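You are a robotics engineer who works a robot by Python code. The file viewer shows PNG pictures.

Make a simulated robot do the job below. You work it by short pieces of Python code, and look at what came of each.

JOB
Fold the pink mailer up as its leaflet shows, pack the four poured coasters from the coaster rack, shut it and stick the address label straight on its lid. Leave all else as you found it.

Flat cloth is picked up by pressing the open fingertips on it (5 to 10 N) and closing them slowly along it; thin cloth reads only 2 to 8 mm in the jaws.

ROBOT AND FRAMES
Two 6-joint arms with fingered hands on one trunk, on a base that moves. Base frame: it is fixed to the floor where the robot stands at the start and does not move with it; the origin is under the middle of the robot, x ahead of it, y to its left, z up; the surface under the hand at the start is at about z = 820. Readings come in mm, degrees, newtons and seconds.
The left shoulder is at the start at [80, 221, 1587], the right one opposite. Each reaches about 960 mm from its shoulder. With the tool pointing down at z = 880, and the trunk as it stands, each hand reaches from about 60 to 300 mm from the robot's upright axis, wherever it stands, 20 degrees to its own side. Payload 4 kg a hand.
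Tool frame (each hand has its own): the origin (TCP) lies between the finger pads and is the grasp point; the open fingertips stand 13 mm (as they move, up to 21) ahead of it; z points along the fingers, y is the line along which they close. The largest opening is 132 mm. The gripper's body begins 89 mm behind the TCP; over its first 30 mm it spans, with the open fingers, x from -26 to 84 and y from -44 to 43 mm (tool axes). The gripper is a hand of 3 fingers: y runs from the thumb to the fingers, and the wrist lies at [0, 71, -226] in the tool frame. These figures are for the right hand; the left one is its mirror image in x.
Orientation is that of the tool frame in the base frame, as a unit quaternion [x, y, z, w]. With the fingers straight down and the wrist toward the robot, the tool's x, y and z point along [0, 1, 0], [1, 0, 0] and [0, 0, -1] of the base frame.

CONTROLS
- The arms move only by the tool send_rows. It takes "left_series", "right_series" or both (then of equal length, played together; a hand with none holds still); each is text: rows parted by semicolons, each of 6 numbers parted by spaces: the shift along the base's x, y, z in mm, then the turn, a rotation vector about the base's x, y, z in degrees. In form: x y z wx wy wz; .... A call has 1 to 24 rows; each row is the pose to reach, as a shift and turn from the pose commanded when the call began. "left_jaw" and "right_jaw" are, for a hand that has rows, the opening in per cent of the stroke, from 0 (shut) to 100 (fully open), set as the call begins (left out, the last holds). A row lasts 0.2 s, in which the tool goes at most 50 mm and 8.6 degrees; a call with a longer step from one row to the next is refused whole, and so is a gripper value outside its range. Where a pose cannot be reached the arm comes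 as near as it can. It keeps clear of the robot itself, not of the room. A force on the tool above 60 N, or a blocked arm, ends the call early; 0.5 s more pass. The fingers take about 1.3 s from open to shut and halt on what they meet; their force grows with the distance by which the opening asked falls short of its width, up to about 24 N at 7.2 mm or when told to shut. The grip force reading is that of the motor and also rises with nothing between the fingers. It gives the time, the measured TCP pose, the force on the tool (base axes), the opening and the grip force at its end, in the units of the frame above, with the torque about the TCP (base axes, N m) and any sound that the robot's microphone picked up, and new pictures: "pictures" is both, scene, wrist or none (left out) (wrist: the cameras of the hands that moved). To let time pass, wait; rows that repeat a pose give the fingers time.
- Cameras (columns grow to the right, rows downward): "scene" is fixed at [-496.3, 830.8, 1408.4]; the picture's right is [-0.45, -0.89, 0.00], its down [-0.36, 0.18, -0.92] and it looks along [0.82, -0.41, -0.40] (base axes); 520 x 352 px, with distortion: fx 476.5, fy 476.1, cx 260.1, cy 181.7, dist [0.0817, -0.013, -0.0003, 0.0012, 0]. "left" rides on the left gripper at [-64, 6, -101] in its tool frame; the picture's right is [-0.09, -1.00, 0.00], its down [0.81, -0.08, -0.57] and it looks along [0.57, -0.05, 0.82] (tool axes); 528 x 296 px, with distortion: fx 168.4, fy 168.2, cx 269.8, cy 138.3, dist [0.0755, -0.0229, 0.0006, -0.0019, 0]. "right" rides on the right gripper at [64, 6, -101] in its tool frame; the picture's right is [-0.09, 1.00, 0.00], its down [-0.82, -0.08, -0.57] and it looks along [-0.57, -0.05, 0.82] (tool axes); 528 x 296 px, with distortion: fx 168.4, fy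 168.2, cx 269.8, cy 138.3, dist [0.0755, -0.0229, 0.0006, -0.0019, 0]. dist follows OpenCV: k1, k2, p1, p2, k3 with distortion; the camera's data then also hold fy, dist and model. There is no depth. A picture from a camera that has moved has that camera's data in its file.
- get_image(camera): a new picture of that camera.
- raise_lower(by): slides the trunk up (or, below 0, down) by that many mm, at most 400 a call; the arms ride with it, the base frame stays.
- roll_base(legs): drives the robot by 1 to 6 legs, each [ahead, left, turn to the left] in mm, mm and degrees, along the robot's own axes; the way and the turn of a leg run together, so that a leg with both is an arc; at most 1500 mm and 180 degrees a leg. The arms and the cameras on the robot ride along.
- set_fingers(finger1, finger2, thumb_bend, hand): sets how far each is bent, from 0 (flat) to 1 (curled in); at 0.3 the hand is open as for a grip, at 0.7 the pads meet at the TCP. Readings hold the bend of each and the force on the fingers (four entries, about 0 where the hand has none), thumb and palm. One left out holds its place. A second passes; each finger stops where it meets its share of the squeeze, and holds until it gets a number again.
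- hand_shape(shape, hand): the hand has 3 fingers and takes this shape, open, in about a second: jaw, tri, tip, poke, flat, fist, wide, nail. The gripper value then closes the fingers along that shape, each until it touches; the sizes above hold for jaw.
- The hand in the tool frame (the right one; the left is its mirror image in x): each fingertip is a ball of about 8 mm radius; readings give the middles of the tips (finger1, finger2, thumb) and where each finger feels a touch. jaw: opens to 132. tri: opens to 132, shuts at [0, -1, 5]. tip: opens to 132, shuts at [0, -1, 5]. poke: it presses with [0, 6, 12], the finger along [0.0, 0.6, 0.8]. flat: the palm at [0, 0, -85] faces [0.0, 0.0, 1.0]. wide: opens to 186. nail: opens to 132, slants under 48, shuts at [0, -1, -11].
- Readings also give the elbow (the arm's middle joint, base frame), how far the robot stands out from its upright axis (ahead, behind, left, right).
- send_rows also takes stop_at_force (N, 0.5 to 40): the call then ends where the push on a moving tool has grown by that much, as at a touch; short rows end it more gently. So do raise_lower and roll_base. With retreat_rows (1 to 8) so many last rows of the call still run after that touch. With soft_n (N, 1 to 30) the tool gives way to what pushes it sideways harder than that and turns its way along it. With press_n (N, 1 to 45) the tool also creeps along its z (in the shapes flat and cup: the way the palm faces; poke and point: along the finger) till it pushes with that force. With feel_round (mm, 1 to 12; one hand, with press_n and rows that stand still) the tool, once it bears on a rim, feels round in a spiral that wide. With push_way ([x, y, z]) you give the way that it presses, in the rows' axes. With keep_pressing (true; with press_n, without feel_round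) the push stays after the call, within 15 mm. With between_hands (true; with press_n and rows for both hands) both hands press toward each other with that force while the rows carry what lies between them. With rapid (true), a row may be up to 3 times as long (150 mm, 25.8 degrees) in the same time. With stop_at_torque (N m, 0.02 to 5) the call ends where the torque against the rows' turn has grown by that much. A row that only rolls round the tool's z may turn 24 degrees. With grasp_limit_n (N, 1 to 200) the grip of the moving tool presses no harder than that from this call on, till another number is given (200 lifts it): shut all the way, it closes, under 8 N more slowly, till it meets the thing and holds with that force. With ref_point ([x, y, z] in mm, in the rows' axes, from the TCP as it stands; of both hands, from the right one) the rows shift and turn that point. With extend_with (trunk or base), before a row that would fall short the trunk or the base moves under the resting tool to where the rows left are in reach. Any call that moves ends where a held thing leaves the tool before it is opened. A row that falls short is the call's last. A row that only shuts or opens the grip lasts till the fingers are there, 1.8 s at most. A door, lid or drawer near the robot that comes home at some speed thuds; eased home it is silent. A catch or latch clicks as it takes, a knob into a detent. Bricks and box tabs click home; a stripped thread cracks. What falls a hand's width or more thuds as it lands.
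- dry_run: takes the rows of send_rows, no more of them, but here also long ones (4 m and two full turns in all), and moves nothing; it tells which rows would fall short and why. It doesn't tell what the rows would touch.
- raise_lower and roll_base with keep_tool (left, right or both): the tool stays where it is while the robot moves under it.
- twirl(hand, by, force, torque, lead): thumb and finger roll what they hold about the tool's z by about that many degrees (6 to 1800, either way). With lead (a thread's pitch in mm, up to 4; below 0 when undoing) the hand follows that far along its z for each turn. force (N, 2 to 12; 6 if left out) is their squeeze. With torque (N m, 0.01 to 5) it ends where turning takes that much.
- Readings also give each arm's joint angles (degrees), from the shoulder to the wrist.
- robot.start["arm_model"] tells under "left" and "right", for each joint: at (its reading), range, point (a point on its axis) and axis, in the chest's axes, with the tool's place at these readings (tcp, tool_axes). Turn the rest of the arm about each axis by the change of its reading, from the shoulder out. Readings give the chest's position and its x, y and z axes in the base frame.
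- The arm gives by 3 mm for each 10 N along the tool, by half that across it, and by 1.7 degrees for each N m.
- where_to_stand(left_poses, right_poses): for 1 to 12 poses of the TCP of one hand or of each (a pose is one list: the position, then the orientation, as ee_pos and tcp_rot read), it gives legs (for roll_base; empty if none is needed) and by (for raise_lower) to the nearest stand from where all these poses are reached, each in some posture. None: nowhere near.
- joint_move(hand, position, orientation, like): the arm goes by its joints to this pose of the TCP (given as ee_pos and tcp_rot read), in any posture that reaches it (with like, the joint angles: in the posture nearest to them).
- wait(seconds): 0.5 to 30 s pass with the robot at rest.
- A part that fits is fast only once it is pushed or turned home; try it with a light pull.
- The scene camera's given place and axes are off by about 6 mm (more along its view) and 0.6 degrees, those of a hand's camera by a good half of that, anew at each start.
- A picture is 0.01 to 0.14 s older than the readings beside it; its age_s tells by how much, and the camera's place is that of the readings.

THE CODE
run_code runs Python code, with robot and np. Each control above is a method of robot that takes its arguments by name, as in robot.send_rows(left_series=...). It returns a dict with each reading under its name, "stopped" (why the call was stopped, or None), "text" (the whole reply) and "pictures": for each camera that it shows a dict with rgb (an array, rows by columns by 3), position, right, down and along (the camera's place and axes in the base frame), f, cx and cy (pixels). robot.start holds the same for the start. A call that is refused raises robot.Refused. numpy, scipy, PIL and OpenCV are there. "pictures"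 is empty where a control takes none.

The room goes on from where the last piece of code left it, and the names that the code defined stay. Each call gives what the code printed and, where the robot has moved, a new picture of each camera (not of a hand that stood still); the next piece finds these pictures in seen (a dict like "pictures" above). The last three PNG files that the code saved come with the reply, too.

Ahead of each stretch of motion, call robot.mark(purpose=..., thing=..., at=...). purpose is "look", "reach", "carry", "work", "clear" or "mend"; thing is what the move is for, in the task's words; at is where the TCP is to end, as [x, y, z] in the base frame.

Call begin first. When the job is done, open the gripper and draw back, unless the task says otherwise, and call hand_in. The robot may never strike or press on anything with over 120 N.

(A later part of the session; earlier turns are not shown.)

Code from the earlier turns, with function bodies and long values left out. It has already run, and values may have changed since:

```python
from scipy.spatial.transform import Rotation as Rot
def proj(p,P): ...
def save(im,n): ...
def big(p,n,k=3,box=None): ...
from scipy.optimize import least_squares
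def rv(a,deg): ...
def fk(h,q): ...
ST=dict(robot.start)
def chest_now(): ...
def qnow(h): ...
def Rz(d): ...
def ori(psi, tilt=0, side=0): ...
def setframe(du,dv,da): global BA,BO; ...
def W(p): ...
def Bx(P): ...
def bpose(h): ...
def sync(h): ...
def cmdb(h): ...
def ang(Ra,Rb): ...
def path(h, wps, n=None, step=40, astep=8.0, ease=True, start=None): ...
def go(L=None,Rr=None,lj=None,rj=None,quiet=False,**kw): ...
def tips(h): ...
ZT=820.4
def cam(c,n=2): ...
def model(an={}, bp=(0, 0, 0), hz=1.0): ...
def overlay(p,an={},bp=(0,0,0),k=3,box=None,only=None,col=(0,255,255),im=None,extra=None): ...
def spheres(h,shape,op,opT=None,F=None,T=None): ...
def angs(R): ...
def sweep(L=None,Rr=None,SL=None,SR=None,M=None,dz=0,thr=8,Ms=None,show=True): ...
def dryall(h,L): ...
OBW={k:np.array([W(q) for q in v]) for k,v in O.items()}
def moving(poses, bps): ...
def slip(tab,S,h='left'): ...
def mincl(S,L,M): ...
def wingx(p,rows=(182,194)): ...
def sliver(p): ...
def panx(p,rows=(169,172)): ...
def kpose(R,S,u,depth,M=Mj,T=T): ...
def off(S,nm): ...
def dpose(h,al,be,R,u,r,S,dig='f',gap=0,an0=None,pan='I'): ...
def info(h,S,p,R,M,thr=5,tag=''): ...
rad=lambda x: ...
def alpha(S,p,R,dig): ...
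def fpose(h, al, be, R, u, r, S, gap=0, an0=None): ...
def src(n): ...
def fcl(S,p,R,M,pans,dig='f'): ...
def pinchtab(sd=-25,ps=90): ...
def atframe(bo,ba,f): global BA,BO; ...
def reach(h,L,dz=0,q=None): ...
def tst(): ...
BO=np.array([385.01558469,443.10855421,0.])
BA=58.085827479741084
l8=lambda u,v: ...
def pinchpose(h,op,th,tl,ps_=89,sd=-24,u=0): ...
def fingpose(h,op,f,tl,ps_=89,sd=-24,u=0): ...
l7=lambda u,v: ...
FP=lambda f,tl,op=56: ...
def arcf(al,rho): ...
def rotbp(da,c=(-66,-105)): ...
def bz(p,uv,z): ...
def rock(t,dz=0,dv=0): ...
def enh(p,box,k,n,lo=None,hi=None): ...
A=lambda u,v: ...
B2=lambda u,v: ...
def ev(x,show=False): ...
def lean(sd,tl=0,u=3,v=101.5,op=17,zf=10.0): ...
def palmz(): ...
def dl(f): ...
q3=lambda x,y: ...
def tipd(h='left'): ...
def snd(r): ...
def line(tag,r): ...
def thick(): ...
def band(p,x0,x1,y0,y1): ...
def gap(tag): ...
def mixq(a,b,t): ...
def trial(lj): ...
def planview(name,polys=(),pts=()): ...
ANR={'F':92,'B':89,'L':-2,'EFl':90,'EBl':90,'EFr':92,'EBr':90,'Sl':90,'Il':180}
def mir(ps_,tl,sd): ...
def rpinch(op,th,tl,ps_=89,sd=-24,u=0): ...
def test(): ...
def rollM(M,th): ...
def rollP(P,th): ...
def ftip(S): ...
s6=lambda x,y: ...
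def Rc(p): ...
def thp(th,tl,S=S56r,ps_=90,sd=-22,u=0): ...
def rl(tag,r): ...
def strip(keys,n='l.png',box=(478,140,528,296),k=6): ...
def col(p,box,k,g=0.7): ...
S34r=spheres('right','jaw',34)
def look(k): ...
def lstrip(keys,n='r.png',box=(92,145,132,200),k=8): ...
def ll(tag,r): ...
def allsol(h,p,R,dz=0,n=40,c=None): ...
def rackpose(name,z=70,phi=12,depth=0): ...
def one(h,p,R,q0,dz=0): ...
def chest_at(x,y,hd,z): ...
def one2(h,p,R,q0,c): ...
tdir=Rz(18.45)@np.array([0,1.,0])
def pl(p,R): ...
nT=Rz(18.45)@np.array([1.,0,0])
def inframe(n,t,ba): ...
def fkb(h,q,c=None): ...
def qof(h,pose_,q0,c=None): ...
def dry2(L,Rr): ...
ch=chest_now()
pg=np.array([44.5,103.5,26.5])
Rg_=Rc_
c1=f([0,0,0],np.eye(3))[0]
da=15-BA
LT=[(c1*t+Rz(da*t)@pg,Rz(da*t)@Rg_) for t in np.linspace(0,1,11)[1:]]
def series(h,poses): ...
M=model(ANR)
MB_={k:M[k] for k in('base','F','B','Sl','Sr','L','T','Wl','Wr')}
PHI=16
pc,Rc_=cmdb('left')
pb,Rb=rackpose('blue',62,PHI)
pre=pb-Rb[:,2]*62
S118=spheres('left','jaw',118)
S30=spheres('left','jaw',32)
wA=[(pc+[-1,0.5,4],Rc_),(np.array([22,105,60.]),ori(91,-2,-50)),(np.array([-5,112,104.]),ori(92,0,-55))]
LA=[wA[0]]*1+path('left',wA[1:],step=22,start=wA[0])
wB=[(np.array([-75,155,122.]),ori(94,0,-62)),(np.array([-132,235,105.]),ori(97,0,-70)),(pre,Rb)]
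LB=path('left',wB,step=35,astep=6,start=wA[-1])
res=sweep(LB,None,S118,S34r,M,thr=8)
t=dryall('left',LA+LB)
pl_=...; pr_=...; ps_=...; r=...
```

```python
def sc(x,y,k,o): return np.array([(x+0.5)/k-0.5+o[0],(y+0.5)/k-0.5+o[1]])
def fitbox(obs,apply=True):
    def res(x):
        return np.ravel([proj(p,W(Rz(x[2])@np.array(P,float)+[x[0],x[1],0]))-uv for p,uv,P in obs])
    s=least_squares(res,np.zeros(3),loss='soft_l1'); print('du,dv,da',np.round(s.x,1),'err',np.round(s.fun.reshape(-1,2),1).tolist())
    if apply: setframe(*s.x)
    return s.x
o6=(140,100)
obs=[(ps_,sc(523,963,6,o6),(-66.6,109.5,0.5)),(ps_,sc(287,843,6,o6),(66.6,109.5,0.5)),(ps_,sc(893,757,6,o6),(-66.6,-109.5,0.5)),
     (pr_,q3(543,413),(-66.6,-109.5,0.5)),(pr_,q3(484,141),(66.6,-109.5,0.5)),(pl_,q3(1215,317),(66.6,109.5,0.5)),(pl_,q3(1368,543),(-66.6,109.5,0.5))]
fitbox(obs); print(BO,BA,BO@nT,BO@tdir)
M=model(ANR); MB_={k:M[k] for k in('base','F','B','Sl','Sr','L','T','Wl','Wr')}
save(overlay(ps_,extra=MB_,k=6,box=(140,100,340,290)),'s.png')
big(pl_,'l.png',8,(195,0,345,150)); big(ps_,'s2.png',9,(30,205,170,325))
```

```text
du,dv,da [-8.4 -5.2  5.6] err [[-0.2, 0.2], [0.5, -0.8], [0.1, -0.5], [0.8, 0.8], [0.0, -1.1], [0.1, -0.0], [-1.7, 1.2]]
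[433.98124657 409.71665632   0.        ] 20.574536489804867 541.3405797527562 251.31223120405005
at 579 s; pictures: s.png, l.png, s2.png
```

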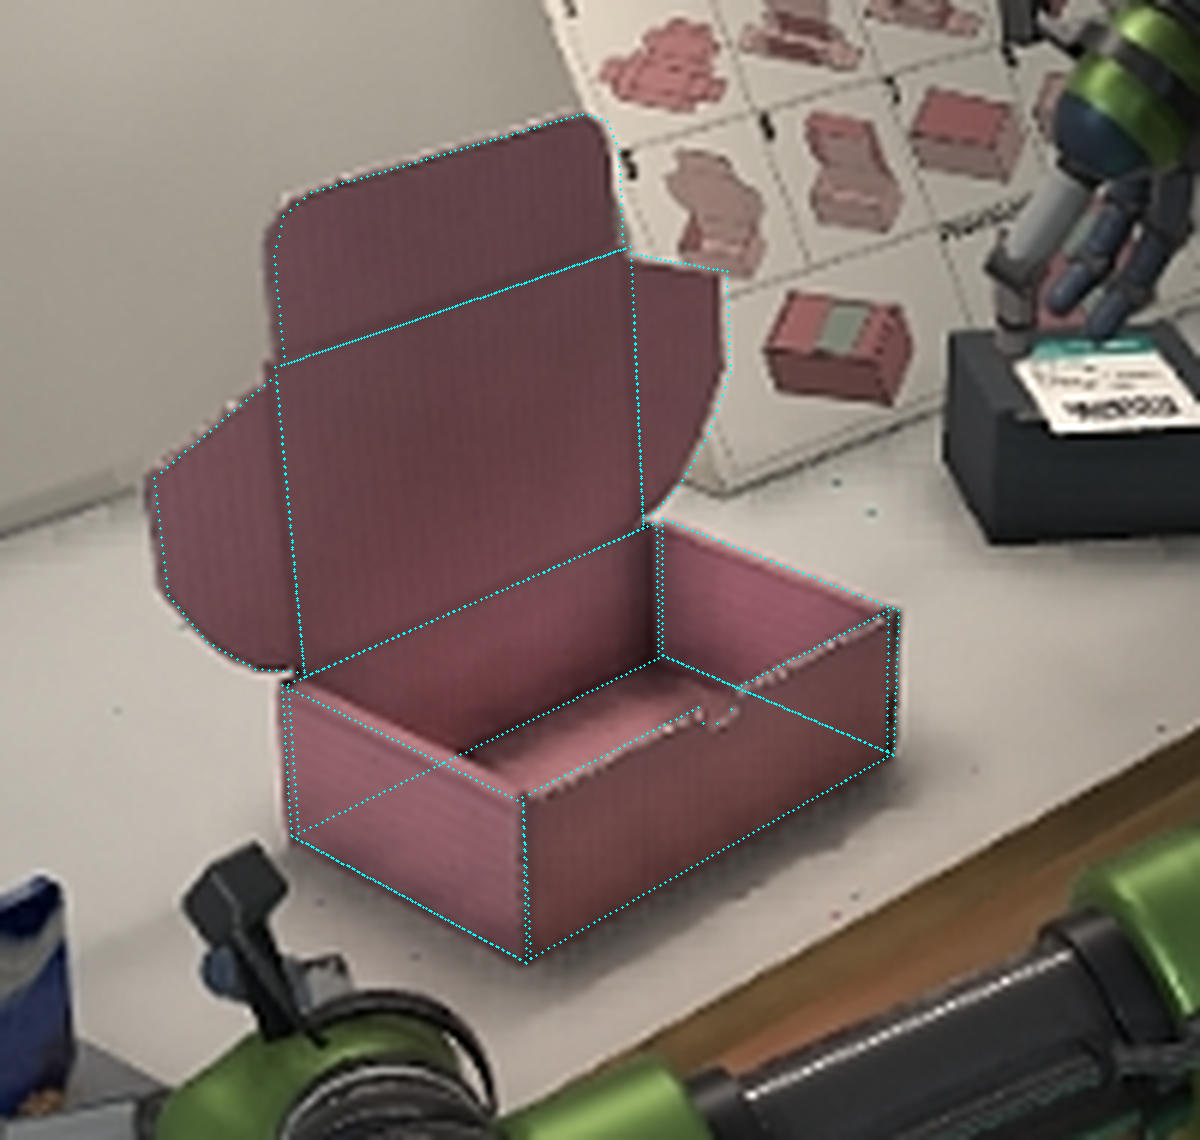

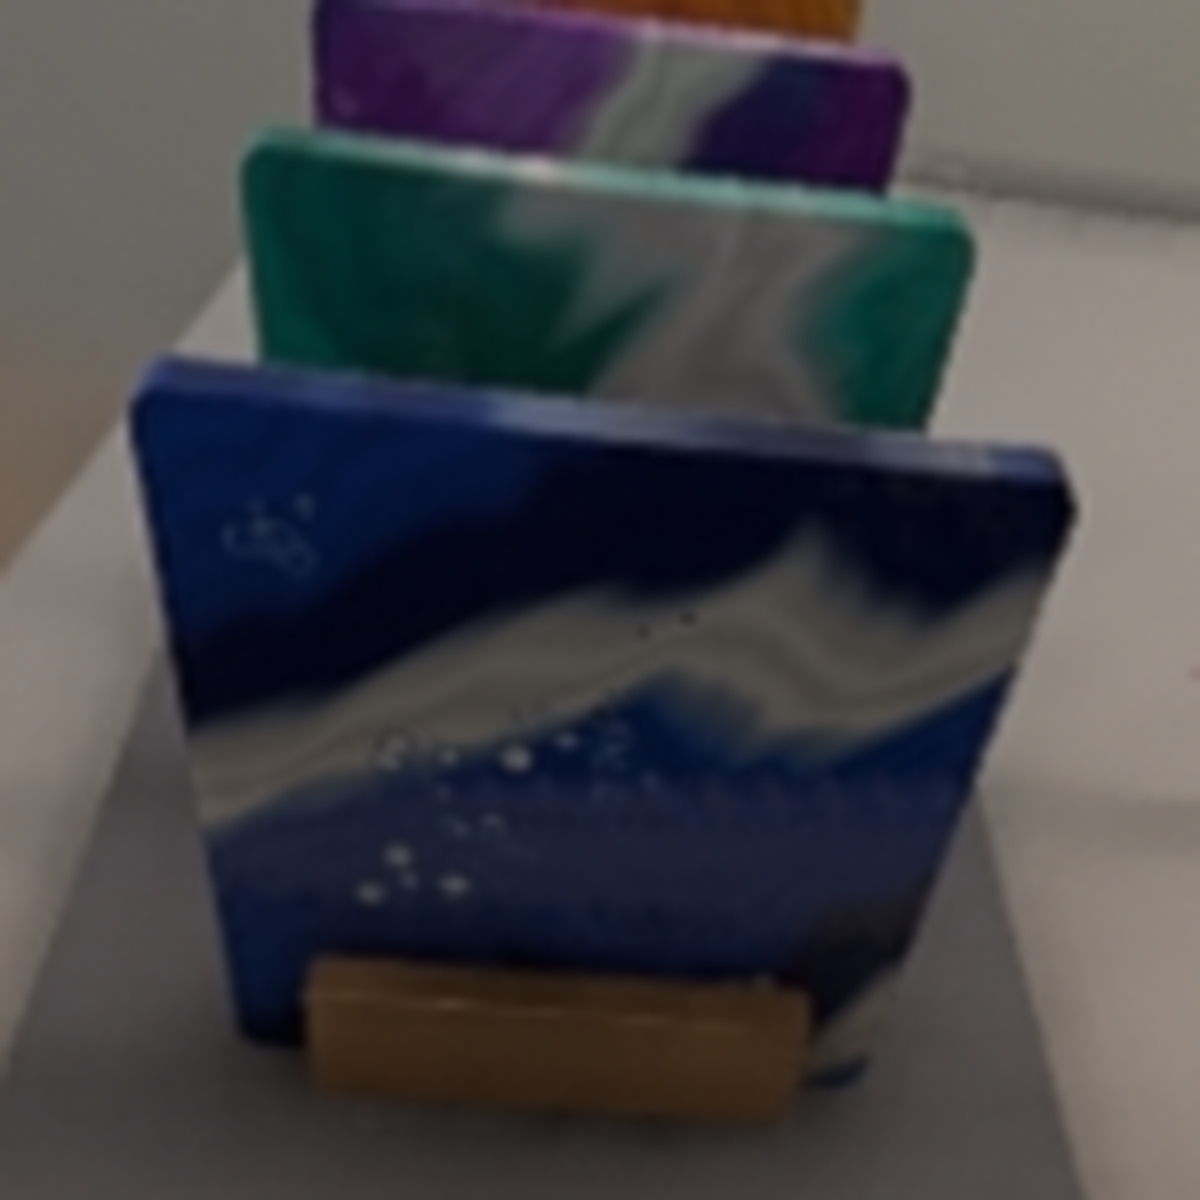

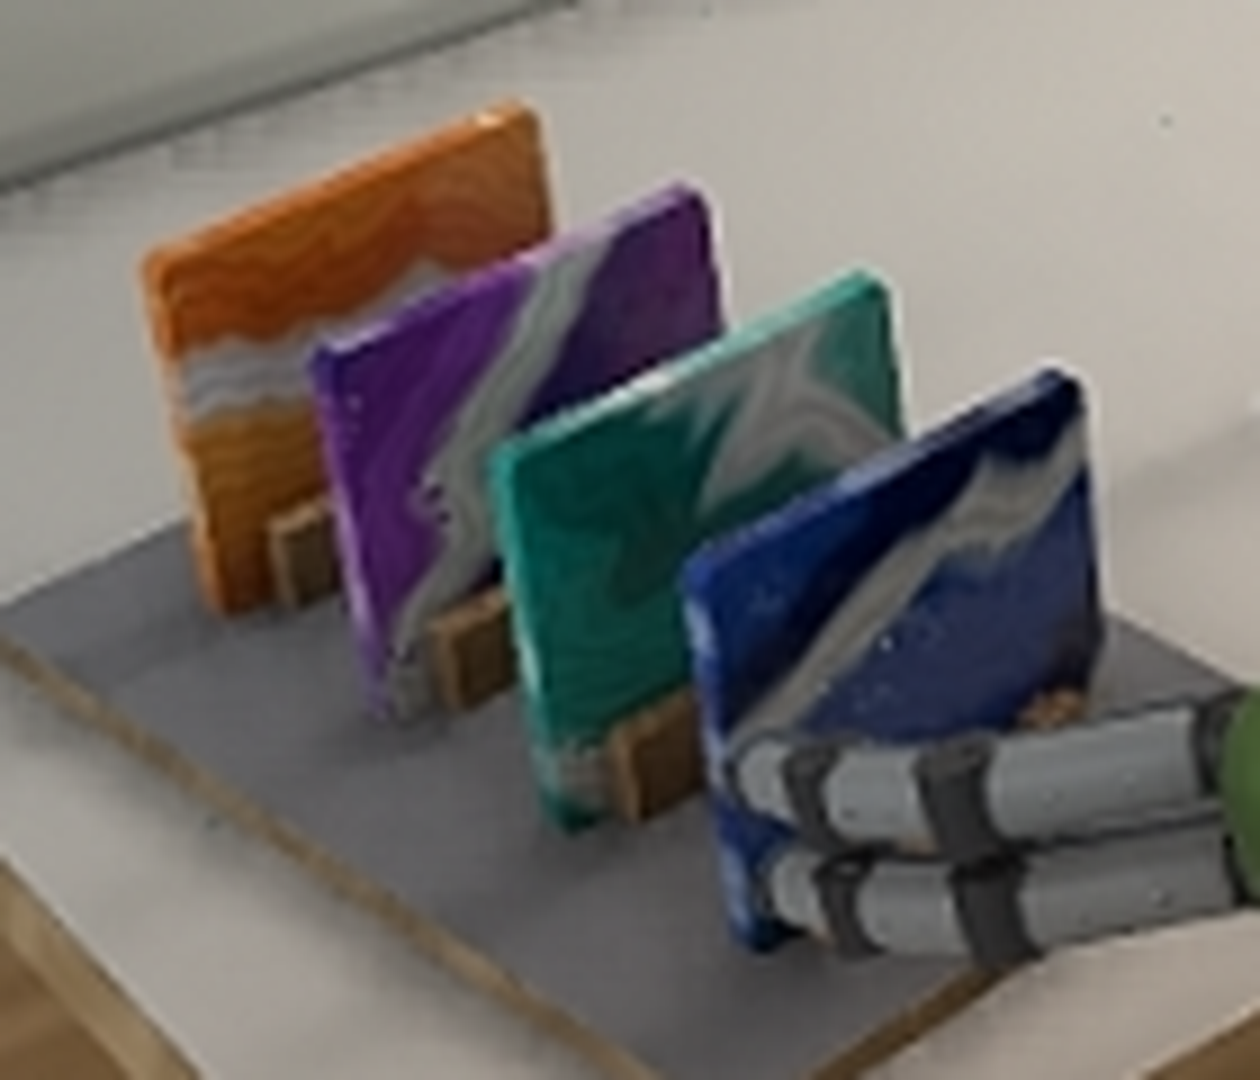

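```python
ol=(195,0); os_=(30,205)
EO=[]
def add(name,p,k,o,edge,face,pts):
    for x,y in pts: EO.append((name,p,sc(x,y,k,o),edge,face))
add('blue',pl_,8,ol,'L','f',[(131,420),(235,1020)]); add('blue',pl_,8,ol,'T','f',[(160,388),(1050,482)]); add('blue',pl_,8,ol,'R','f',[(1075,520),(868,1060)]); add('blue',pl_,8,ol,'B','f',[(270,1046),(840,1087)]); add('blue',pl_,8,ol,'T','b',[(175,356),(1040,450)])
add('teal',pl_,8,ol,'L','f',[(242,185),(260,355)]); add('teal',pl_,8,ol,'T','f',[(275,152),(945,225)]); add('teal',pl_,8,ol,'T','b',[(280,130),(935,204)]); add('teal',pl_,8,ol,'R','f',[(973,255),(930,420)])
add('purple',pl_,8,ol,'L','f',[(312,20),(320,115)]); add('purple',pl_,8,ol,'R','f',[(910,90),(893,185)]); add('purple',pl_,8,ol,'T','f',[(880,62)])
for nm,Lb,Tb,Rf,Bf in(('blue',[(683,590),(732,925)],[(705,540),(1045,369)],[(1086,410),(1104,620)],[(770,951)]),('teal',[(489,470),(540,800)],[(510,437),(858,270)],[(889,300),(905,430)],[(575,833)]),('purple',[(309,370),(364,700)],[(335,340),(678,182)],[(708,210),(724,325)],[]),('orange',[(139,275),(199,590)],[(160,245),(510,100)],[(540,125),(553,230)],[(235,617)])):
    add(nm,ps_,9,os_,'L','b',Lb); add(nm,ps_,9,os_,'T','b',Tb); add(nm,ps_,9,os_,'R','f',Rf); add(nm,ps_,9,os_,'B','f',Bf)
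NM=['blue','teal','purple','orange']
def cedge(c,hd,ln,s,th,zb,edge,face):
    Rm=Rz(hd)@rv([0,1,0],ln); d=-th/2 if face=='f' else th/2
    E={'L':[(s/2,0),(s/2,s)],'R':[(-s/2,0),(-s/2,s)],'T':[(s/2,s),(-s/2,s)],'B':[(s/2,0),(-s/2,0)]}[edge]
    return np.array([np.r_[c,ZT+zb]+Rm@[d,a,b_] for a,b_ in E])
def cres(x):
    r=[]
    for nm,p,uv,edge,face in EO:
        i=NM.index(nm); A_=cedge(x[4+3*i:6+3*i],x[0],x[6+3*i],x[1],x[2],x[3],edge,face)
        if p is ps_: A_=A_+x[16:19]
        t=np.linspace(-0.1,1.1,25)[:,None]; U=proj(p,A_[0]+(A_[1]-A_[0])*t); j=min(max(np.linalg.norm(U-uv,axis=1).argmin(),1),23); dd=U[j+1]-U[j-1]; dd/=np.linalg.norm(dd)
        r.append(dd[0]*(uv-U[j])[1]-dd[1]*(uv-U[j])[0])
    return np.r_[r,x[6:16:3]/4,x[16:19]/3]
x0=np.r_[24.2,95,8,7,np.ravel([np.r_[W(rackpose(n)[0])[:2],0] for n in NM]),0,0,0]
s_=least_squares(cres,x0); xc=s_.x; print(np.round(xc,1)); print(np.round(xc-x0,1)); print(np.round(s_.fun,1))
```

```text
[ 2.500e+01  9.490e+01  7.200e+00  7.900e+00  2.866e+02  7.069e+02
  4.000e-01  3.457e+02  7.349e+02  1.000e-01  4.055e+02  7.627e+02
 -4.000e-01  4.640e+02  7.905e+02 -3.000e-01 -5.000e-01 -9.000e-01
 -4.000e-01]
[ 0.8 -0.1 -0.8  0.9  0.3  1.1  0.4  0.2  1.6  0.1  1.   2.2 -0.4  2.7
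  1.8 -0.3 -0.5 -0.9 -0.4]
[ 0.1 -0.4 -0.1 -0.1  0.2  0.1 -0.1 -0.   0.1  0.2  0.1  0.1  0.5 -0.4
  0.3 -0.3 -0.4  0.   0.1  0.3 -0.5  0.1 -0.3 -0.2  0.  -0.5  0.2  0.2
 -0.1 -0.   0.1 -0.1 -0.1  0.   0.1  0.2  0.   0.  -0.2  0.5  0.   0.1
  0.2 -0.1 -0.1 -0.1 -0.1  0.3  0.   0.1  0.1  0.  -0.1 -0.1 -0.2 -0.3
 -0.1]
at 579 s; pictures: none, as the robot has not moved
```

```python
PHI=13; ZG=64; HOFF=1.0; HR=xc[0]; CS=xc[1]; CTH=xc[2]; CZ=xc[3]
CC={n:xc[4+3*i:6+3*i].copy() for i,n in enumerate(NM)}
def grip(nm):
    R=ori(90+HR-BA,0,-90+PHI); p=Bx(np.r_[CC[nm],ZT+ZG]-Rz(HR)@[HOFF,0,0]); return p,R
def held(nm):
    p,R=grip(nm); c=Bx(np.r_[CC[nm],ZT+CZ+CS/2]); A_=Rz(HR-BA); return R.T@(c-p),R.T@A_
hc,hA=held('blue'); print(np.round(hc,1))
S95=spheres('left','jaw',95)
g_=np.linspace(-CS/2+4,CS/2-4,9); cs=np.array([np.r_[hc+hA@[0,a,b_],4.2] for a in g_ for b_ in g_ if max(abs(a),abs(b_))>CS/2-5 or (a==0)])
S95c=(np.vstack([S95[0],cs]),np.r_[S95[1],['COAST']*len(cs)])
def place(zb,u=3,v=0):
    R=ori(-90,0,PHI); return np.array([u,v,zb+CTH/2])-R@hc,R
def posik(h,P,q):
    q=np.array(q,float); Pc=ch[1].T@(W(P)-ch[0])
    for it in range(40):
        p,r_,pts,axs=fk(h,q); e=Pc-p
        if np.linalg.norm(e)<0.02: break
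        J=np.cross(axs,p-pts).T[:,:3]; q[:3]+=np.clip(np.degrees(np.linalg.solve(J.T@J+np.eye(3),J.T@e)),-10,10)
    return q
from scipy.interpolate import CubicSpline
def carry(a,b_,mids,n=26,q0a=[47,-5,77,81,-88,-10],q0b=[-34,5,99,-44,-103,-70]):
    qa=qof('left',a,q0a); qb=qof('left',b_,q0b)
    P=np.array([a[0]]+mids+[b_[0]],float); d=np.r_[0,np.cumsum(np.linalg.norm(np.diff(P,axis=0),axis=1))]; sp=CubicSpline(d/d[-1],P,bc_type='natural')
    out=[];Q=[]
    for t in np.linspace(0,1,n+1)[1:]:
        q=posik('left',sp(t),qa+(qb-qa)*t); out.append(fkb('left',q)); Q.append(q)
    out[-1]=b_; return out,np.array(Q)
ch=chest_now()
p,R=grip('blue'); up=(p+[0,0,42],R); hi=place(88)
print(np.round(p,1),np.round(hi[0],1),np.round(place(14)[0],1))
LC,Q=carry(up,hi,[(-48,245,135),(-42,150,150),(-28,60,138)],n=22)
print(np.round(Q[::3]).astype(int)); print(max(ang(a[1],b_[1]) for a,b_ in zip([up]+LC,LC)))
OBW0=dict(OBW); print({k:v.shape for k,v in OBW.items()})
sweep([up]+LC+[place(50),place(16)],None,S95c,S34r,M,thr=25)
```

```text
[ 8.2 -0.   2.9]
[-34.6 329.9  64. ] [-5.7 -0.  92.6] [-5.7 -0.  18.6]
[[  45   -9   91   75  -89   -5]
 [  40  -13  103   58  -92  -15]
 [  31  -14  113   41  -95  -24]
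 [  20  -14  119   24  -97  -33]
 [   5  -11  122    7 -100  -43]
 [  -9   -7  120   -9 -102  -52]
 [ -23   -1  112  -26 -105  -62]
 [ -34    9   94  -43 -108  -71]]
8.907245252855253
{'leaflet': (500, 3), 'disp': (279, 3), 'coast': (160, 3)}
25 rows {'l th3-coast': (-0.0, 0), 'l f2tip-coast': (-0.8, 1), 'l COAST-coast': (0.3, 3), 'l J6': (7.5, 22), 'l COAST-L': (16.9, 22), 'l COAST-F': (18.7, 23), 'l COAST-B': (14.9, 24), 'l f23-base': (14.9, 24), 'l f12-base': (22.8, 24), 'l thtip-base': (6.3, 24), 'l f13-base': (9.5, 24), 'l f2tip-base': (8.0, 24), 'l th2-base': (21.3, 24), 'l COAST-base': (13.0, 24), 'l f1tip-base': (2.6, 24), 'l th3-base': (11.5, 24), 'l f11-F': (21.4, 24), 'l f23-table': (17.3, 24), 'l thtip-table': (8.7, 24), 'l f13-table': (11.9, 24), 'l f2tip-table': (10.4, 24), 'l th2-table': (23.7, 24), 'l COAST-table': (15.4, 24), 'l f1tip-table': (5.0, 24), 'l th3-table': (13.9, 24)}
  end q {'left': [-34, 9, 83, -41, -99, -63], 'right': [10, -13, 127, 41, -95, 90]}
at 579 s; pictures: none, as the robot has not moved
```

```python
def setobs(rem):
    pts=[]; 
    for nm in NM:
        A_=Rz(HR); c=np.r_[CC[nm],ZT]
        if nm in rem: pts+=[c+A_@[d,a,CZ+b_] for d in(-3.6,3.6) for a in np.linspace(-47.5,47.5,11) for b_ in np.linspace(0,95,11)]
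        pts+=[c+A_@[d,a,31] for d in(-12,12) for a in np.linspace(-33,33,7)]
    OBW['coast']=np.array(pts)
setobs(NM[1:])
p,R=grip('blue'); pc,Rc_=cmdb('left')
L_=path('left',[(p-R[:,2]*28,R),(p,R)],step=16)
sweep(L_,None,S118,S34r,M,thr=10)
robot.mark(purpose='reach',thing='blue coaster',at=W(p).tolist())
r=go(L_,quiet=True); print(np.round(bpose('left')[0]-p,1),ang(bpose('left')[1],R))
r=go([(p,R)]*3,lj=60,grasp_limit_n=14); print(snd(r))
pl_=cam('left',3); big(pl_,'l.png',3); ps_=cam('scene',3); big(ps_,'s2.png',7,(30,205,200,335))
```

```text
4 rows {'l f22-coast': (29.9, 3)}
  end q {'left': [46, -4, 76, 80, -87, -9], 'right': [10, -13, 127, 41, -95, 90]}
[-0.3  1.6 -0.6] 0.26609019875117856
t 582.3 stopped: None chest z 1452.0
  left box [-35.  331.   63.4] err [-0.4  1.1 -0.6] 0.3 F [-0.1 -0.5 -0.5] open 85.4 ff [6.6, 7.1, 0.1, 0.0, 15.0, 0.1]
  right box [ -31.6 -256.3  150.1] err [3.  0.7 0.1] 0.2 F [0.7 0.1 0.9] open 34.5 ff [0.1, 0.0, 0.0, 0.0, 0.1, 0.1]
     left_mean force: [0.28, 0.03, 0.13]
     left_touch: [[-10.4, 48.4, -3.1], [11.7, 48.3, 2.9], [0.0, -47.3, 0.4]]
     right_mean force: [-0.04, -0.04, 0.18]
     left joints allow a turn about the tool's z of: [150.0, -120.0]
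     stops so far: 1, the hardest at 64 N
[]
at 582 s; pictures: scene, left, l.png, s2.png
```

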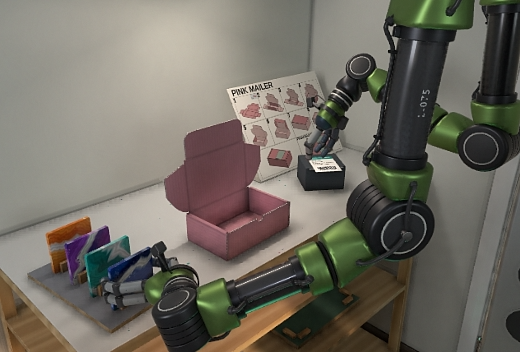

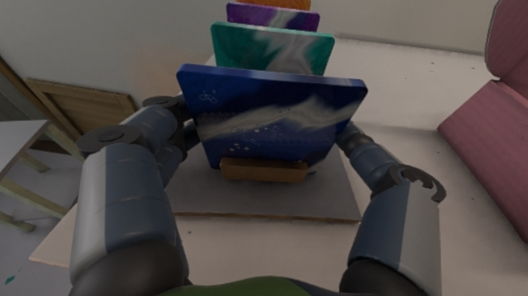

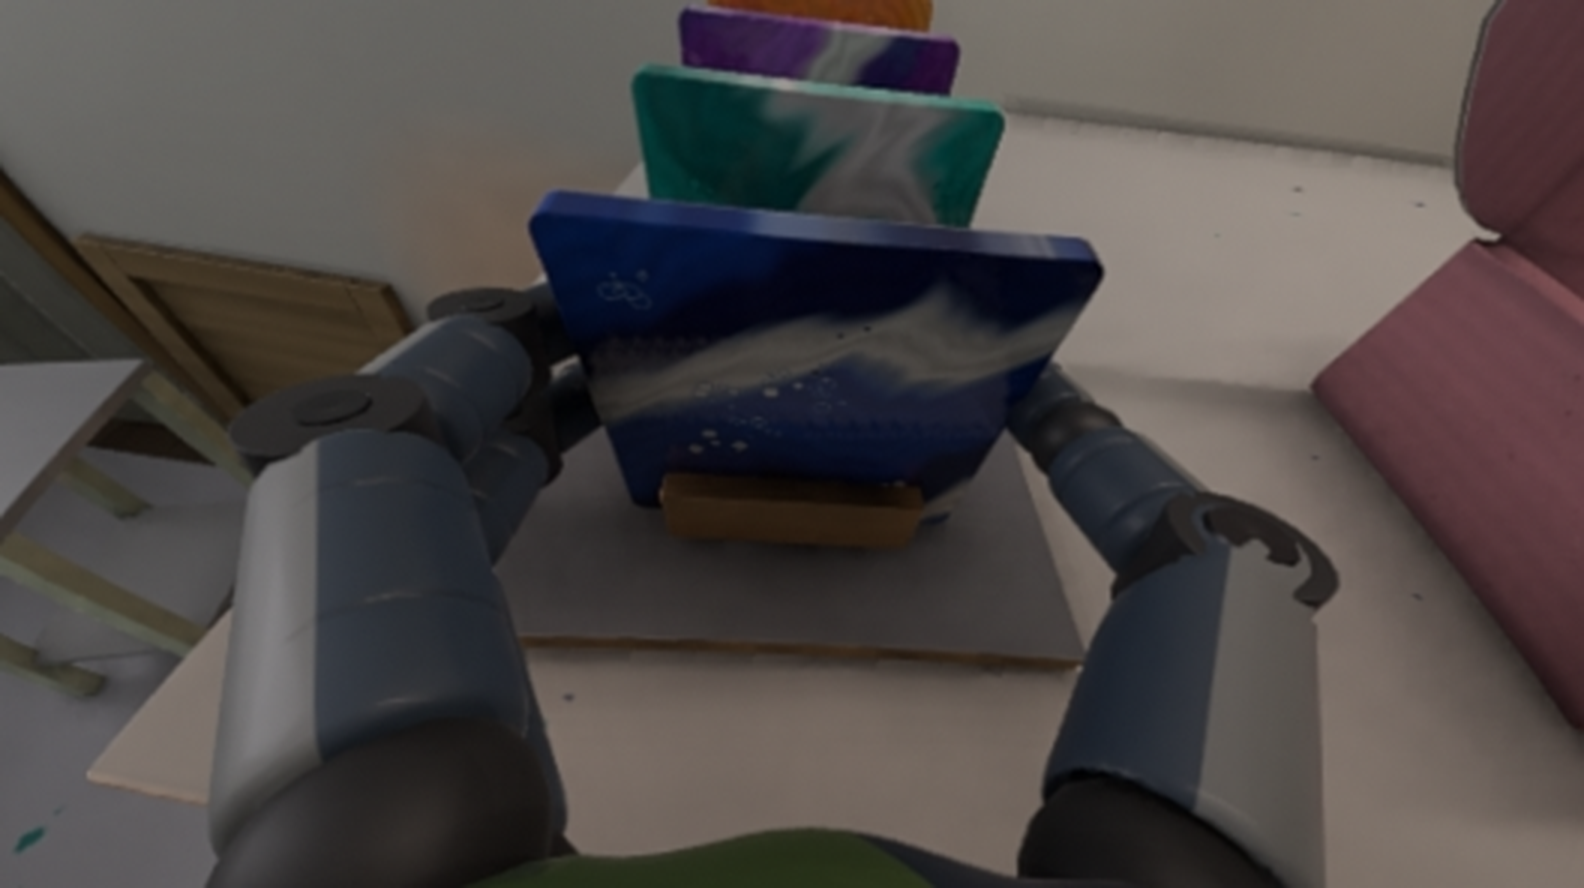

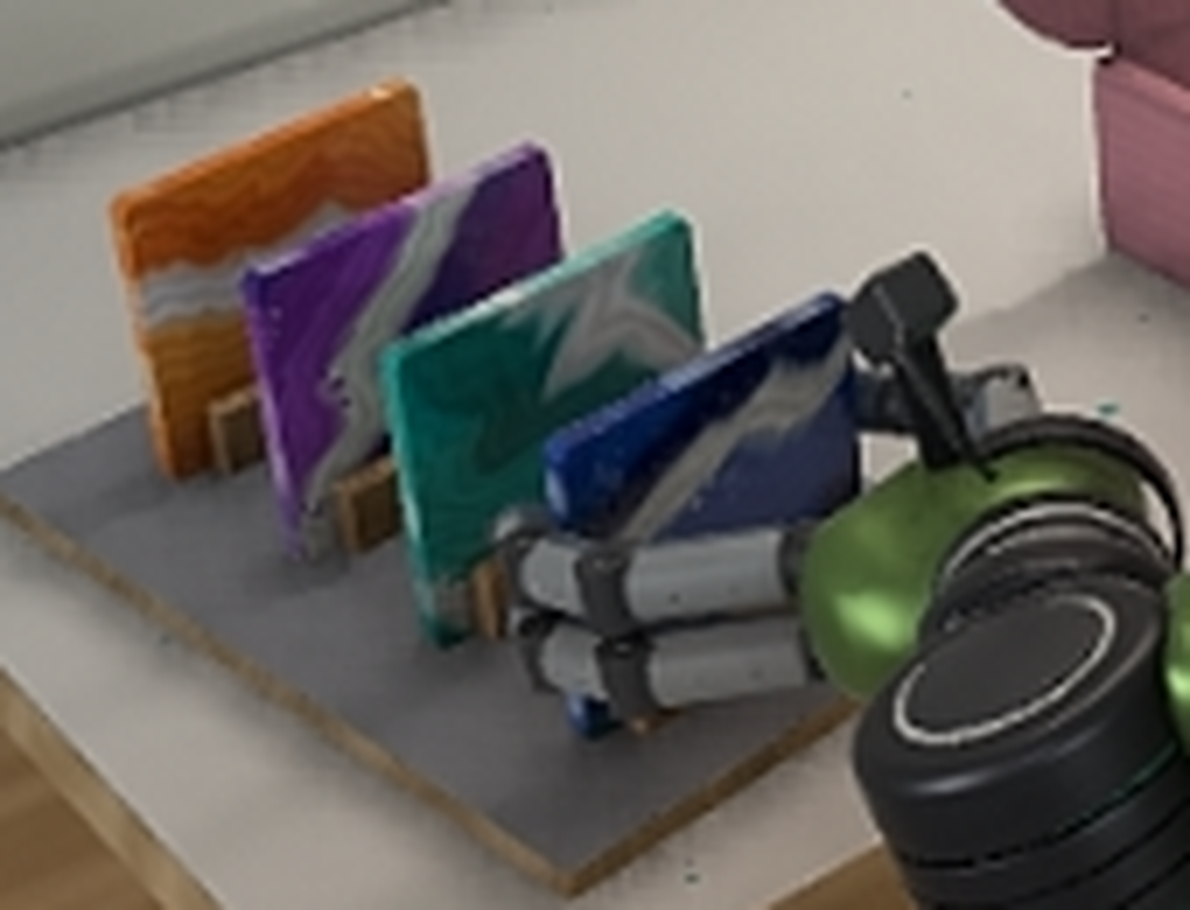

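```python
print(ST['left_fingertips'])
p,R=grip('blue'); up=(p+[0,0,42],R)
LU=[(p+[0,0,z],R) for z in(5,14,28,42)]
LC,Q=carry(up,hi,[(-48,245,135),(-42,150,150),(-28,60,138)],n=25)
res=sweep(LU+LC,None,S95c,S34r,M,thr=12); t=dryall('left',LU+LC); print(t)
if t.startswith('every'):
    robot.mark(purpose='carry',thing='blue coaster',at=W(place(14)[0]).tolist())
    r=go(LU+LC); print(snd(r),ST['left_fingertips'])
    pl_=cam('left',3); ps_=cam('scene',3)
    def cpoly(h='left'):
        p,R=bpose(h); return np.array([p+R@(hc+hA@[-CTH/2,a*CS/2,b_*CS/2]) for a,b_ in((1,1),(1,-1),(-1,-1),(-1,1))])
    ex={k:M[k] for k in('base','F','B')}; ex['c']=cpoly(); print(np.round(ex['c'],1))
    save(overlay(pl_,extra=ex,k=3),'l.png'); save(overlay(ps_,extra=ex,k=6,box=(140,100,340,290)),'s.png')
```

```text
[[-12.5, 49.8, 4.9], [12.7, 53.4, 5.2], [-0.1, -53.3, 4.1]]
29 rows {'l COAST-coast': (8.2, 0), 'l J6': (7.3, 28)}
  end q {'left': [-34, 9, 94, -43, -108, -71], 'right': [11, -13, 127, 41, -95, 90]}
every row is in reach
t 589.3 stopped: None chest z 1451.4
  left box [-7.4  0.5 92.8] err [-1.7  0.5  0.2] 0.4 F [ 0.8 -0.6 -0.3] open 76.1 ff [0.8, 1.2, 0.0, 0.0, 2.0, 0.1]
  right box [ -32.2 -257.4  147.4] err [ 2.3 -0.5 -2.6] 0.2 F [ 0.4  0.  -0.4] open 34.5 ff [0.0, 0.1, 0.0, 0.1, 0.0, 0.0]
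     left_touch: [[-11.8, 49.1, -37.3], [11.5, 50.2, -22.6], [1.1, -43.9, -5.1]]
     left joints allow a turn about the tool's z of: [100.0, -10.0]
     stops so far: 1, the hardest at 64 N
[] [[-11.5, 43.9, 5.3], [11.9, 47.5, 4.6], [0.6, -49.1, 4.5]]
[[-45.9 -47.2  95.3]
 [ 49.  -46.6  95.1]
 [ 48.5  48.3  95.5]
 [-46.4  47.7  95.7]]
at 589 s; pictures: scene, left, l.png, s.png
```

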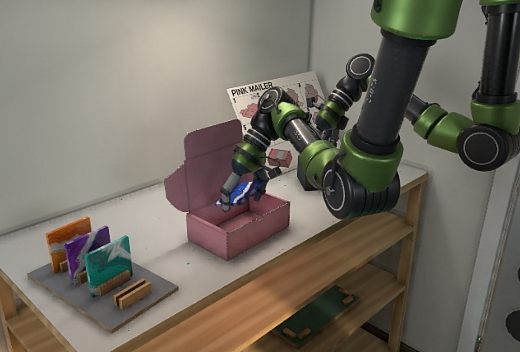

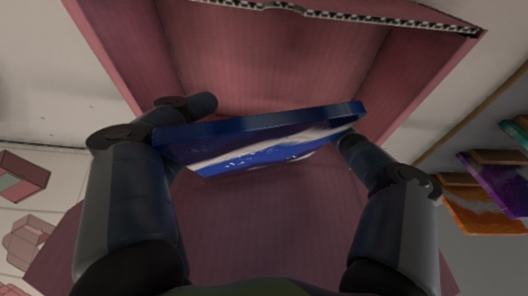

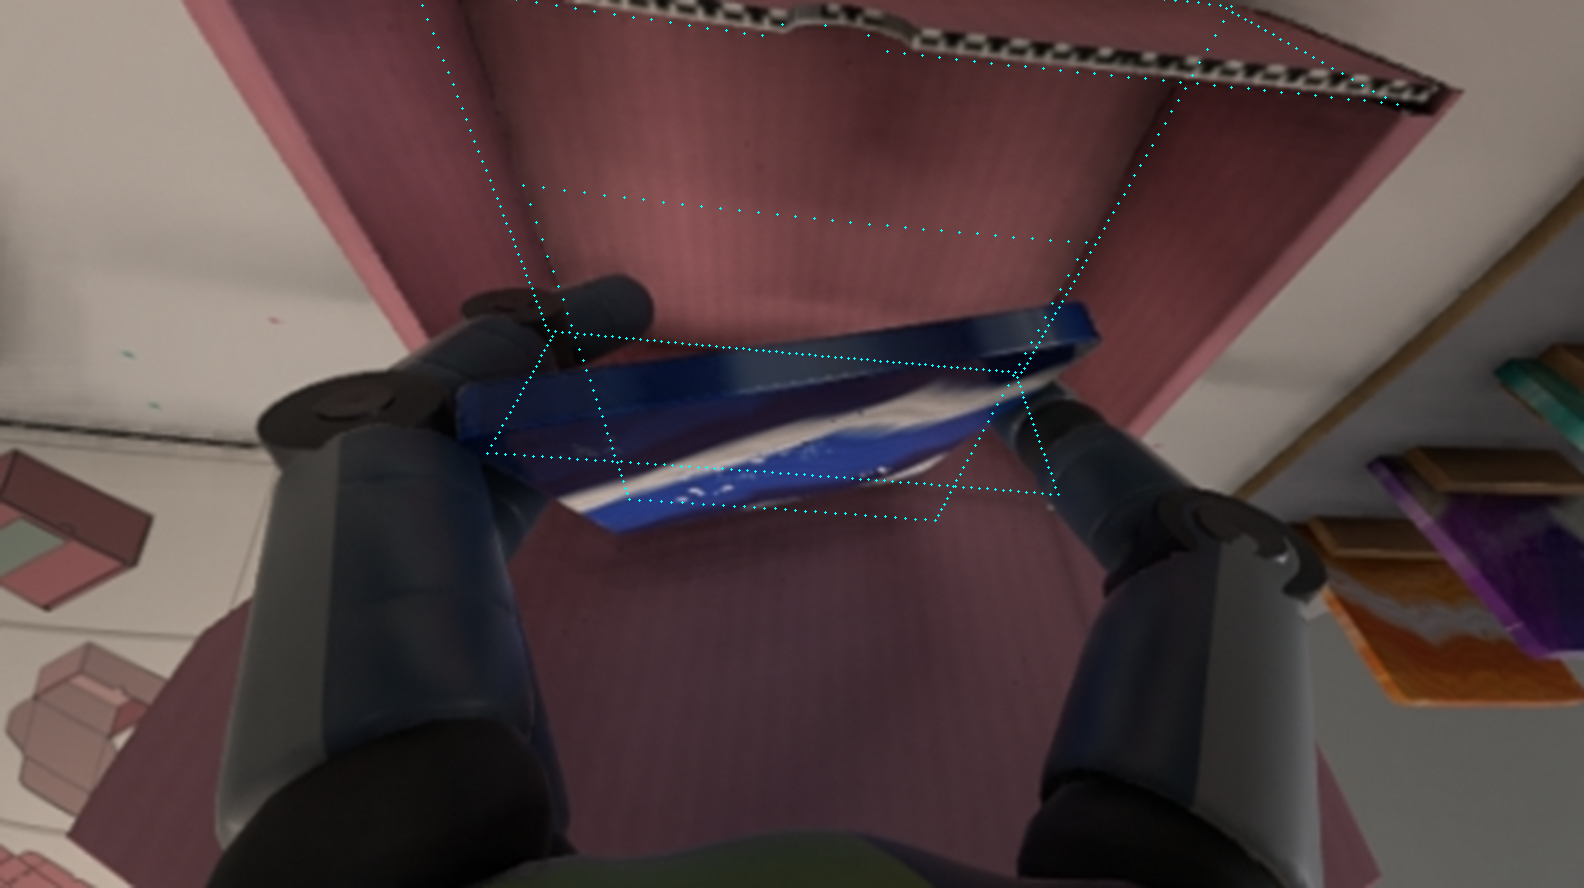

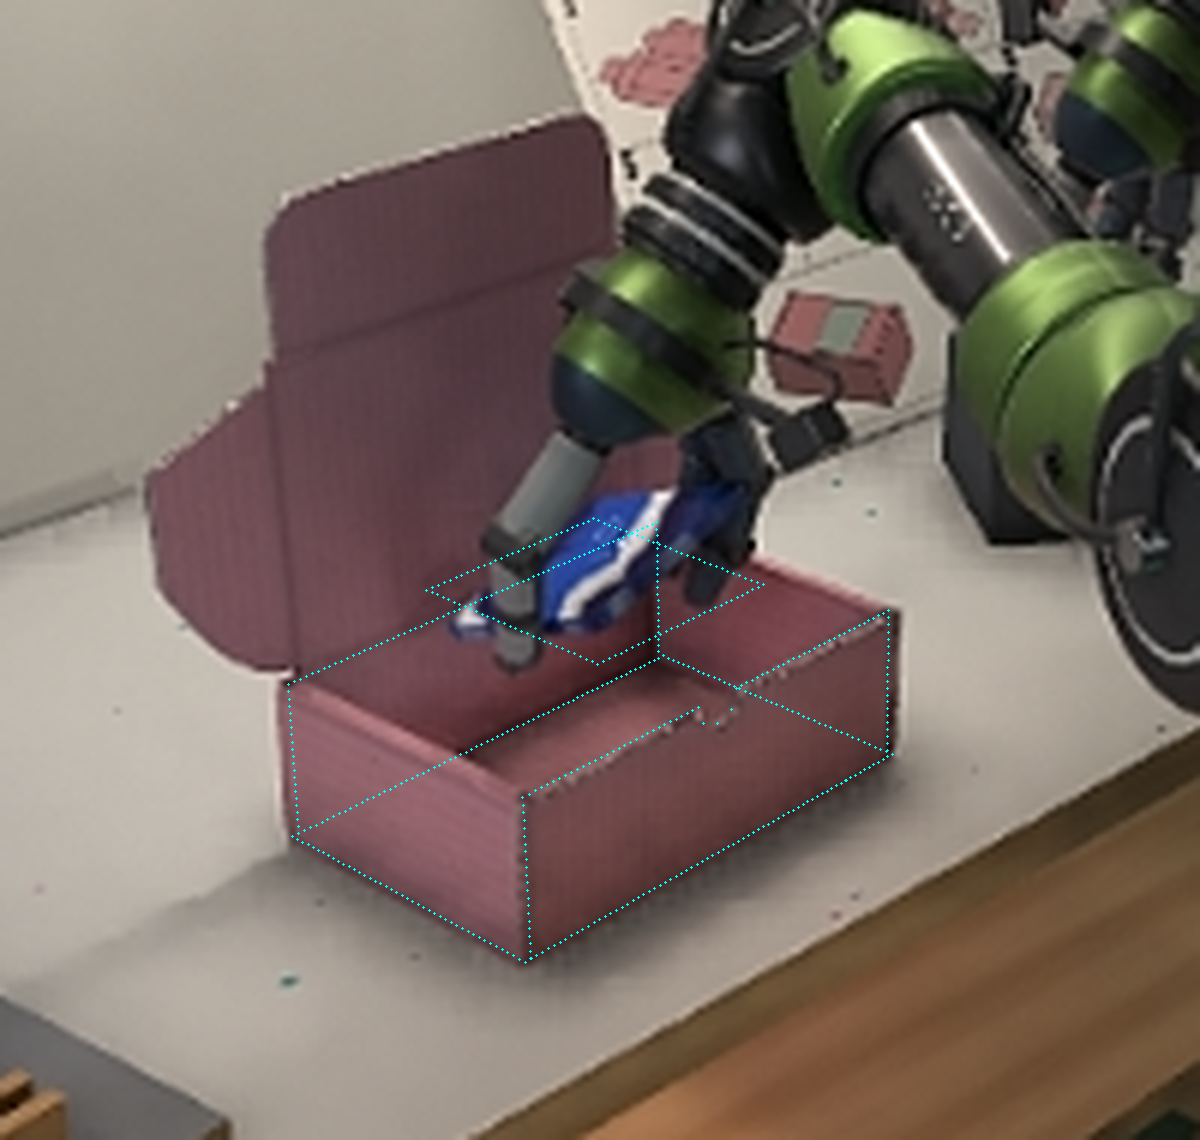

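```python
p,R=bpose('left')
obsC=[(pl_,q3(458,443),(-1,-1)),(pl_,q3(1105,342),(-1,1)),(pl_,q3(612,537),(1,-1)),(pl_,q3(952,459),(1,1)),(ps_,sc(575,622,6,o6),(-1,1)),(ps_,sc(445,624,6,o6),(1,1)),(ps_,sc(748,486,6,o6),(-1,-1)),(ps_,sc(598,494,6,o6),(1,-1))]
TC=[p+R@np.array(t) for t in ST['left_touch']]
def cr(x):
    Rm=Rot.from_rotvec(np.radians(x[3:])).as_matrix()
    r=[proj(pic_,W(x[:3]+Rm@[a*CS/2,b_*CS/2,CTH/2]))-uv for pic_,uv,(a,b_) in obsC]
    t=[(Rm.T@(c-x[:3])) for c in TC]
    return np.r_[np.ravel(r),[(abs(q[1])-CS/2)/1.5 for q in t],[max(0,abs(q[2])-CTH/2)/1.5 for q in t]]
s_=least_squares(cr,[0,0,105,-15,15,0],loss='soft_l1'); print(np.round(s_.x,1),np.round(s_.fun,1))
Rm=Rot.from_rotvec(np.radians(s_.x[3:])).as_matrix(); cc=s_.x[:3]
print(np.round([cc+Rm@[a*CS/2,b_*CS/2,-CTH/2] for a,b_ in((-1,-1),(-1,1),(1,1),(1,-1))],1)); print(np.round(tips('left'),1)); print(np.round([Rm.T@(c-cc) for c in TC],1))
hc1=R.T@(cc-p); hA1=R.T@Rm
for tl,sd in((0,13),(-10,13),(10,13),(0,22),(-10,22),(10,22)):
    R2=ori(-90,tl,sd); cor=np.array([R2@(hc1+hA1@[a*CS/2,b_*CS/2,-CTH/2]) for a,b_ in((-1,-1),(-1,1),(1,1),(1,-1))]); tp=np.array(ST['left_fingertips'])@R2.T
    z0=4-min(cor[:,2].min(),tp[:,2].min()-8); print(tl,sd,'tcp z',round(z0,1),'corners',np.round(cor[:,2]+z0),'tips',np.round(tp[:,2]+z0-8),one('left',np.array([-5,0,z0]),R2,qnow('left'))[1:])
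```

```text
[  5.5  -1.  105.  -17.3  23.   -1.6] [ -0.5  -0.2  -0.1  -0.4   0.2  -2.3 -15.3   3.4   0.6  -0.4  -0.8   0.5
  -2.3  -1.1  -1.    0.2   2.3   1.7  -1.1   2.5   1.3   0. ]
[[-38.1 -43.3 133.8]
 [-41.2  47.4 105.8]
 [ 46.2  39.3  69.8]
 [ 49.4 -51.4  97.7]]
[[-17.2 -43.4  84.9]
 [  5.5 -46.9  90.8]
 [ -6.1  49.6  88.7]]
[[-33.9 -50.9  -7.4]
 [ -6.4 -49.9  -5.5]
 [-13.4  45.8   1.8]]
0 13 tcp z 27.0 corners [68. 40.  4. 32.] tips [11. 17. 15.] (15, [155, 167])
-10 13 tcp z 27.3 corners [60. 48. 11. 23.] tips [ 4.  9. 24.] (11, [166, 149])
10 13 tcp z 33.4 corners [81. 38.  4. 48.] tips [25. 32. 13.] (18, [144, 182])
0 22 tcp z 21.2 corners [57. 29.  7. 35.] tips [ 4. 13.  9.] (21, [129, 181])
-10 22 tcp z 28.7 corners [56. 44. 21. 33.] tips [ 4. 13. 25.] (16, [141, 165])
10 22 tcp z 24.8 corners [67. 24.  4. 48.] tips [15. 25.  4.] (25, [117, 195])
at 589 s; pictures: none, as the robot has not moved
```

```python
R2=ori(-90,0,22); p2=np.array([1,2,0])-R2@hc1; p2[2]=21.5; print(np.round(p2,1))
S78=spheres('left','jaw',78)
cs1=np.array([np.r_[hc1+hA1@[a,b_,0],4.2] for a in g_ for b_ in g_]); S78c=(np.vstack([S78[0],cs1]),np.r_[S78[1],['COAST']*len(cs1)])
L_=path('left',[(np.r_[p2[:2],60],ori(-90,0,19)),(p2+[0,0,8],R2)],step=14)+[(p2+[0,0,3],R2),(p2,R2)]
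res=sweep(L_,None,S78c,S34r,M,thr=10); print(dryall('left',L_))
robot.mark(purpose='carry',thing='blue coaster',at=W(p2).tolist())
r=go(L_,stop_at_force=5); print(snd(r),ST.get('left_touch'),np.round(tips('left'),1))
```

```text
[-9.8  3.5 21.5]
7 rows {'l J6': (10.0, 0), 'l f1tip-base': (2.0, 6), 'l COAST-base': (6.0, 6), 'l f11-F': (7.8, 6), 'l f1tip-table': (4.4, 6), 'l thtip-base': (7.4, 6), 'l f13-base': (8.3, 6), 'l thtip-table': (9.8, 6), 'l COAST-table': (8.4, 6)}
  end q {'left': [-36, 3, 88, -45, -94, -56], 'right': [10, -13, 127, 41, -96, 90]}
every row is in reach
t 592.7 stopped: None chest z 1451.4
  left box [-9.6  2.8 22.7] err [ 0.2 -0.7  1.2] 0.5 F [-0.8 -0.  -0.5] open 76.1 ff [1.4, 1.2, 0.1, 0.0, 2.1, 0.0]
  right box [ -32.1 -257.2  147.4] err [ 2.4 -0.3 -2.6] 0.2 F [-0.6 -0.5 -0.3] open 34.5 ff [0.0, 0.0, 0.0, 0.1, 0.0, 0.0]
     left_touch: [[-10.1, 47.9, -38.0], [11.4, 50.2, -21.4], [1.6, -42.2, -5.6]]
     left joints allow a turn about the tool's z of: [100.0, -240.0]
     stops so far: 1, the hardest at 64 N
[] [[-10.1, 47.9, -38.0], [11.4, 50.2, -21.4], [1.6, -42.2, -5.6]] [[-18.1 -41.1  13.4]
 [  3.4 -44.6  22.7]
 [ -7.7  52.   18.9]]
at 593 s; pictures: scene, left
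```

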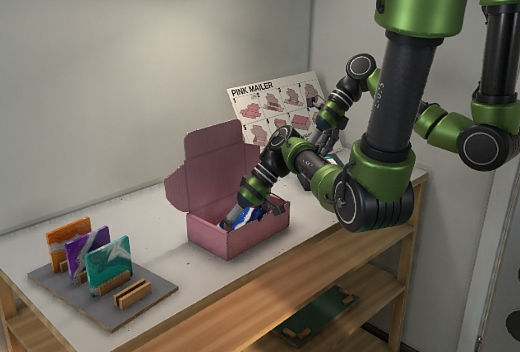

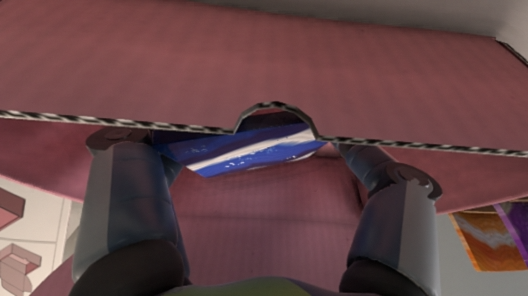

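```python
robot.mark(purpose='carry',thing='blue coaster',at=W(p2).tolist())
for lj_ in(63.5,67,70.5,74,78,86):
    r=go([(p2+[0,0,-1],R2)],lj=lj_,quiet=True); print(lj_,ST['left_opening'],ST['left_finger forces'],r.get('left_touch'),snd(r),r['stopped'])
pl_=cam('left',3); pr_=cam('right',3); big(pl_,'l.png',3); big(pr_,'r.png',5,(0,0,240,200))
```

```text
63.5 81.2 [2.1, 0.1, 0.0, 0.1, 0.4, 0.0] [[-15.1, 47.3, 13.4], None, None] [] None
67 88.6 [1.4, 0.1, 0.0, 0.0, 0.1, 0.1] [[-16.4, 58.2, 14.1], None, None] [] None
70.5 92.5 [1.2, 0.0, 0.0, 0.0, 0.1, 0.0] [[-15.2, 62.1, 13.7], None, None] [] None
74 96.7 [1.3, 0.1, 0.0, 0.0, 0.1, 0.1] [[-16.2, 61.1, 14.9], None, None] [] None
78 102.3 [0.9, 0.1, 0.0, 0.1, 0.1, 0.0] [[-15.8, 63.2, 14.0], None, None] [] None
86 113.8 [0.0, 0.1, 0.0, 0.1, 0.1, 0.0] None [] None
at 597 s; pictures: scene, left, l.png, r.png
```

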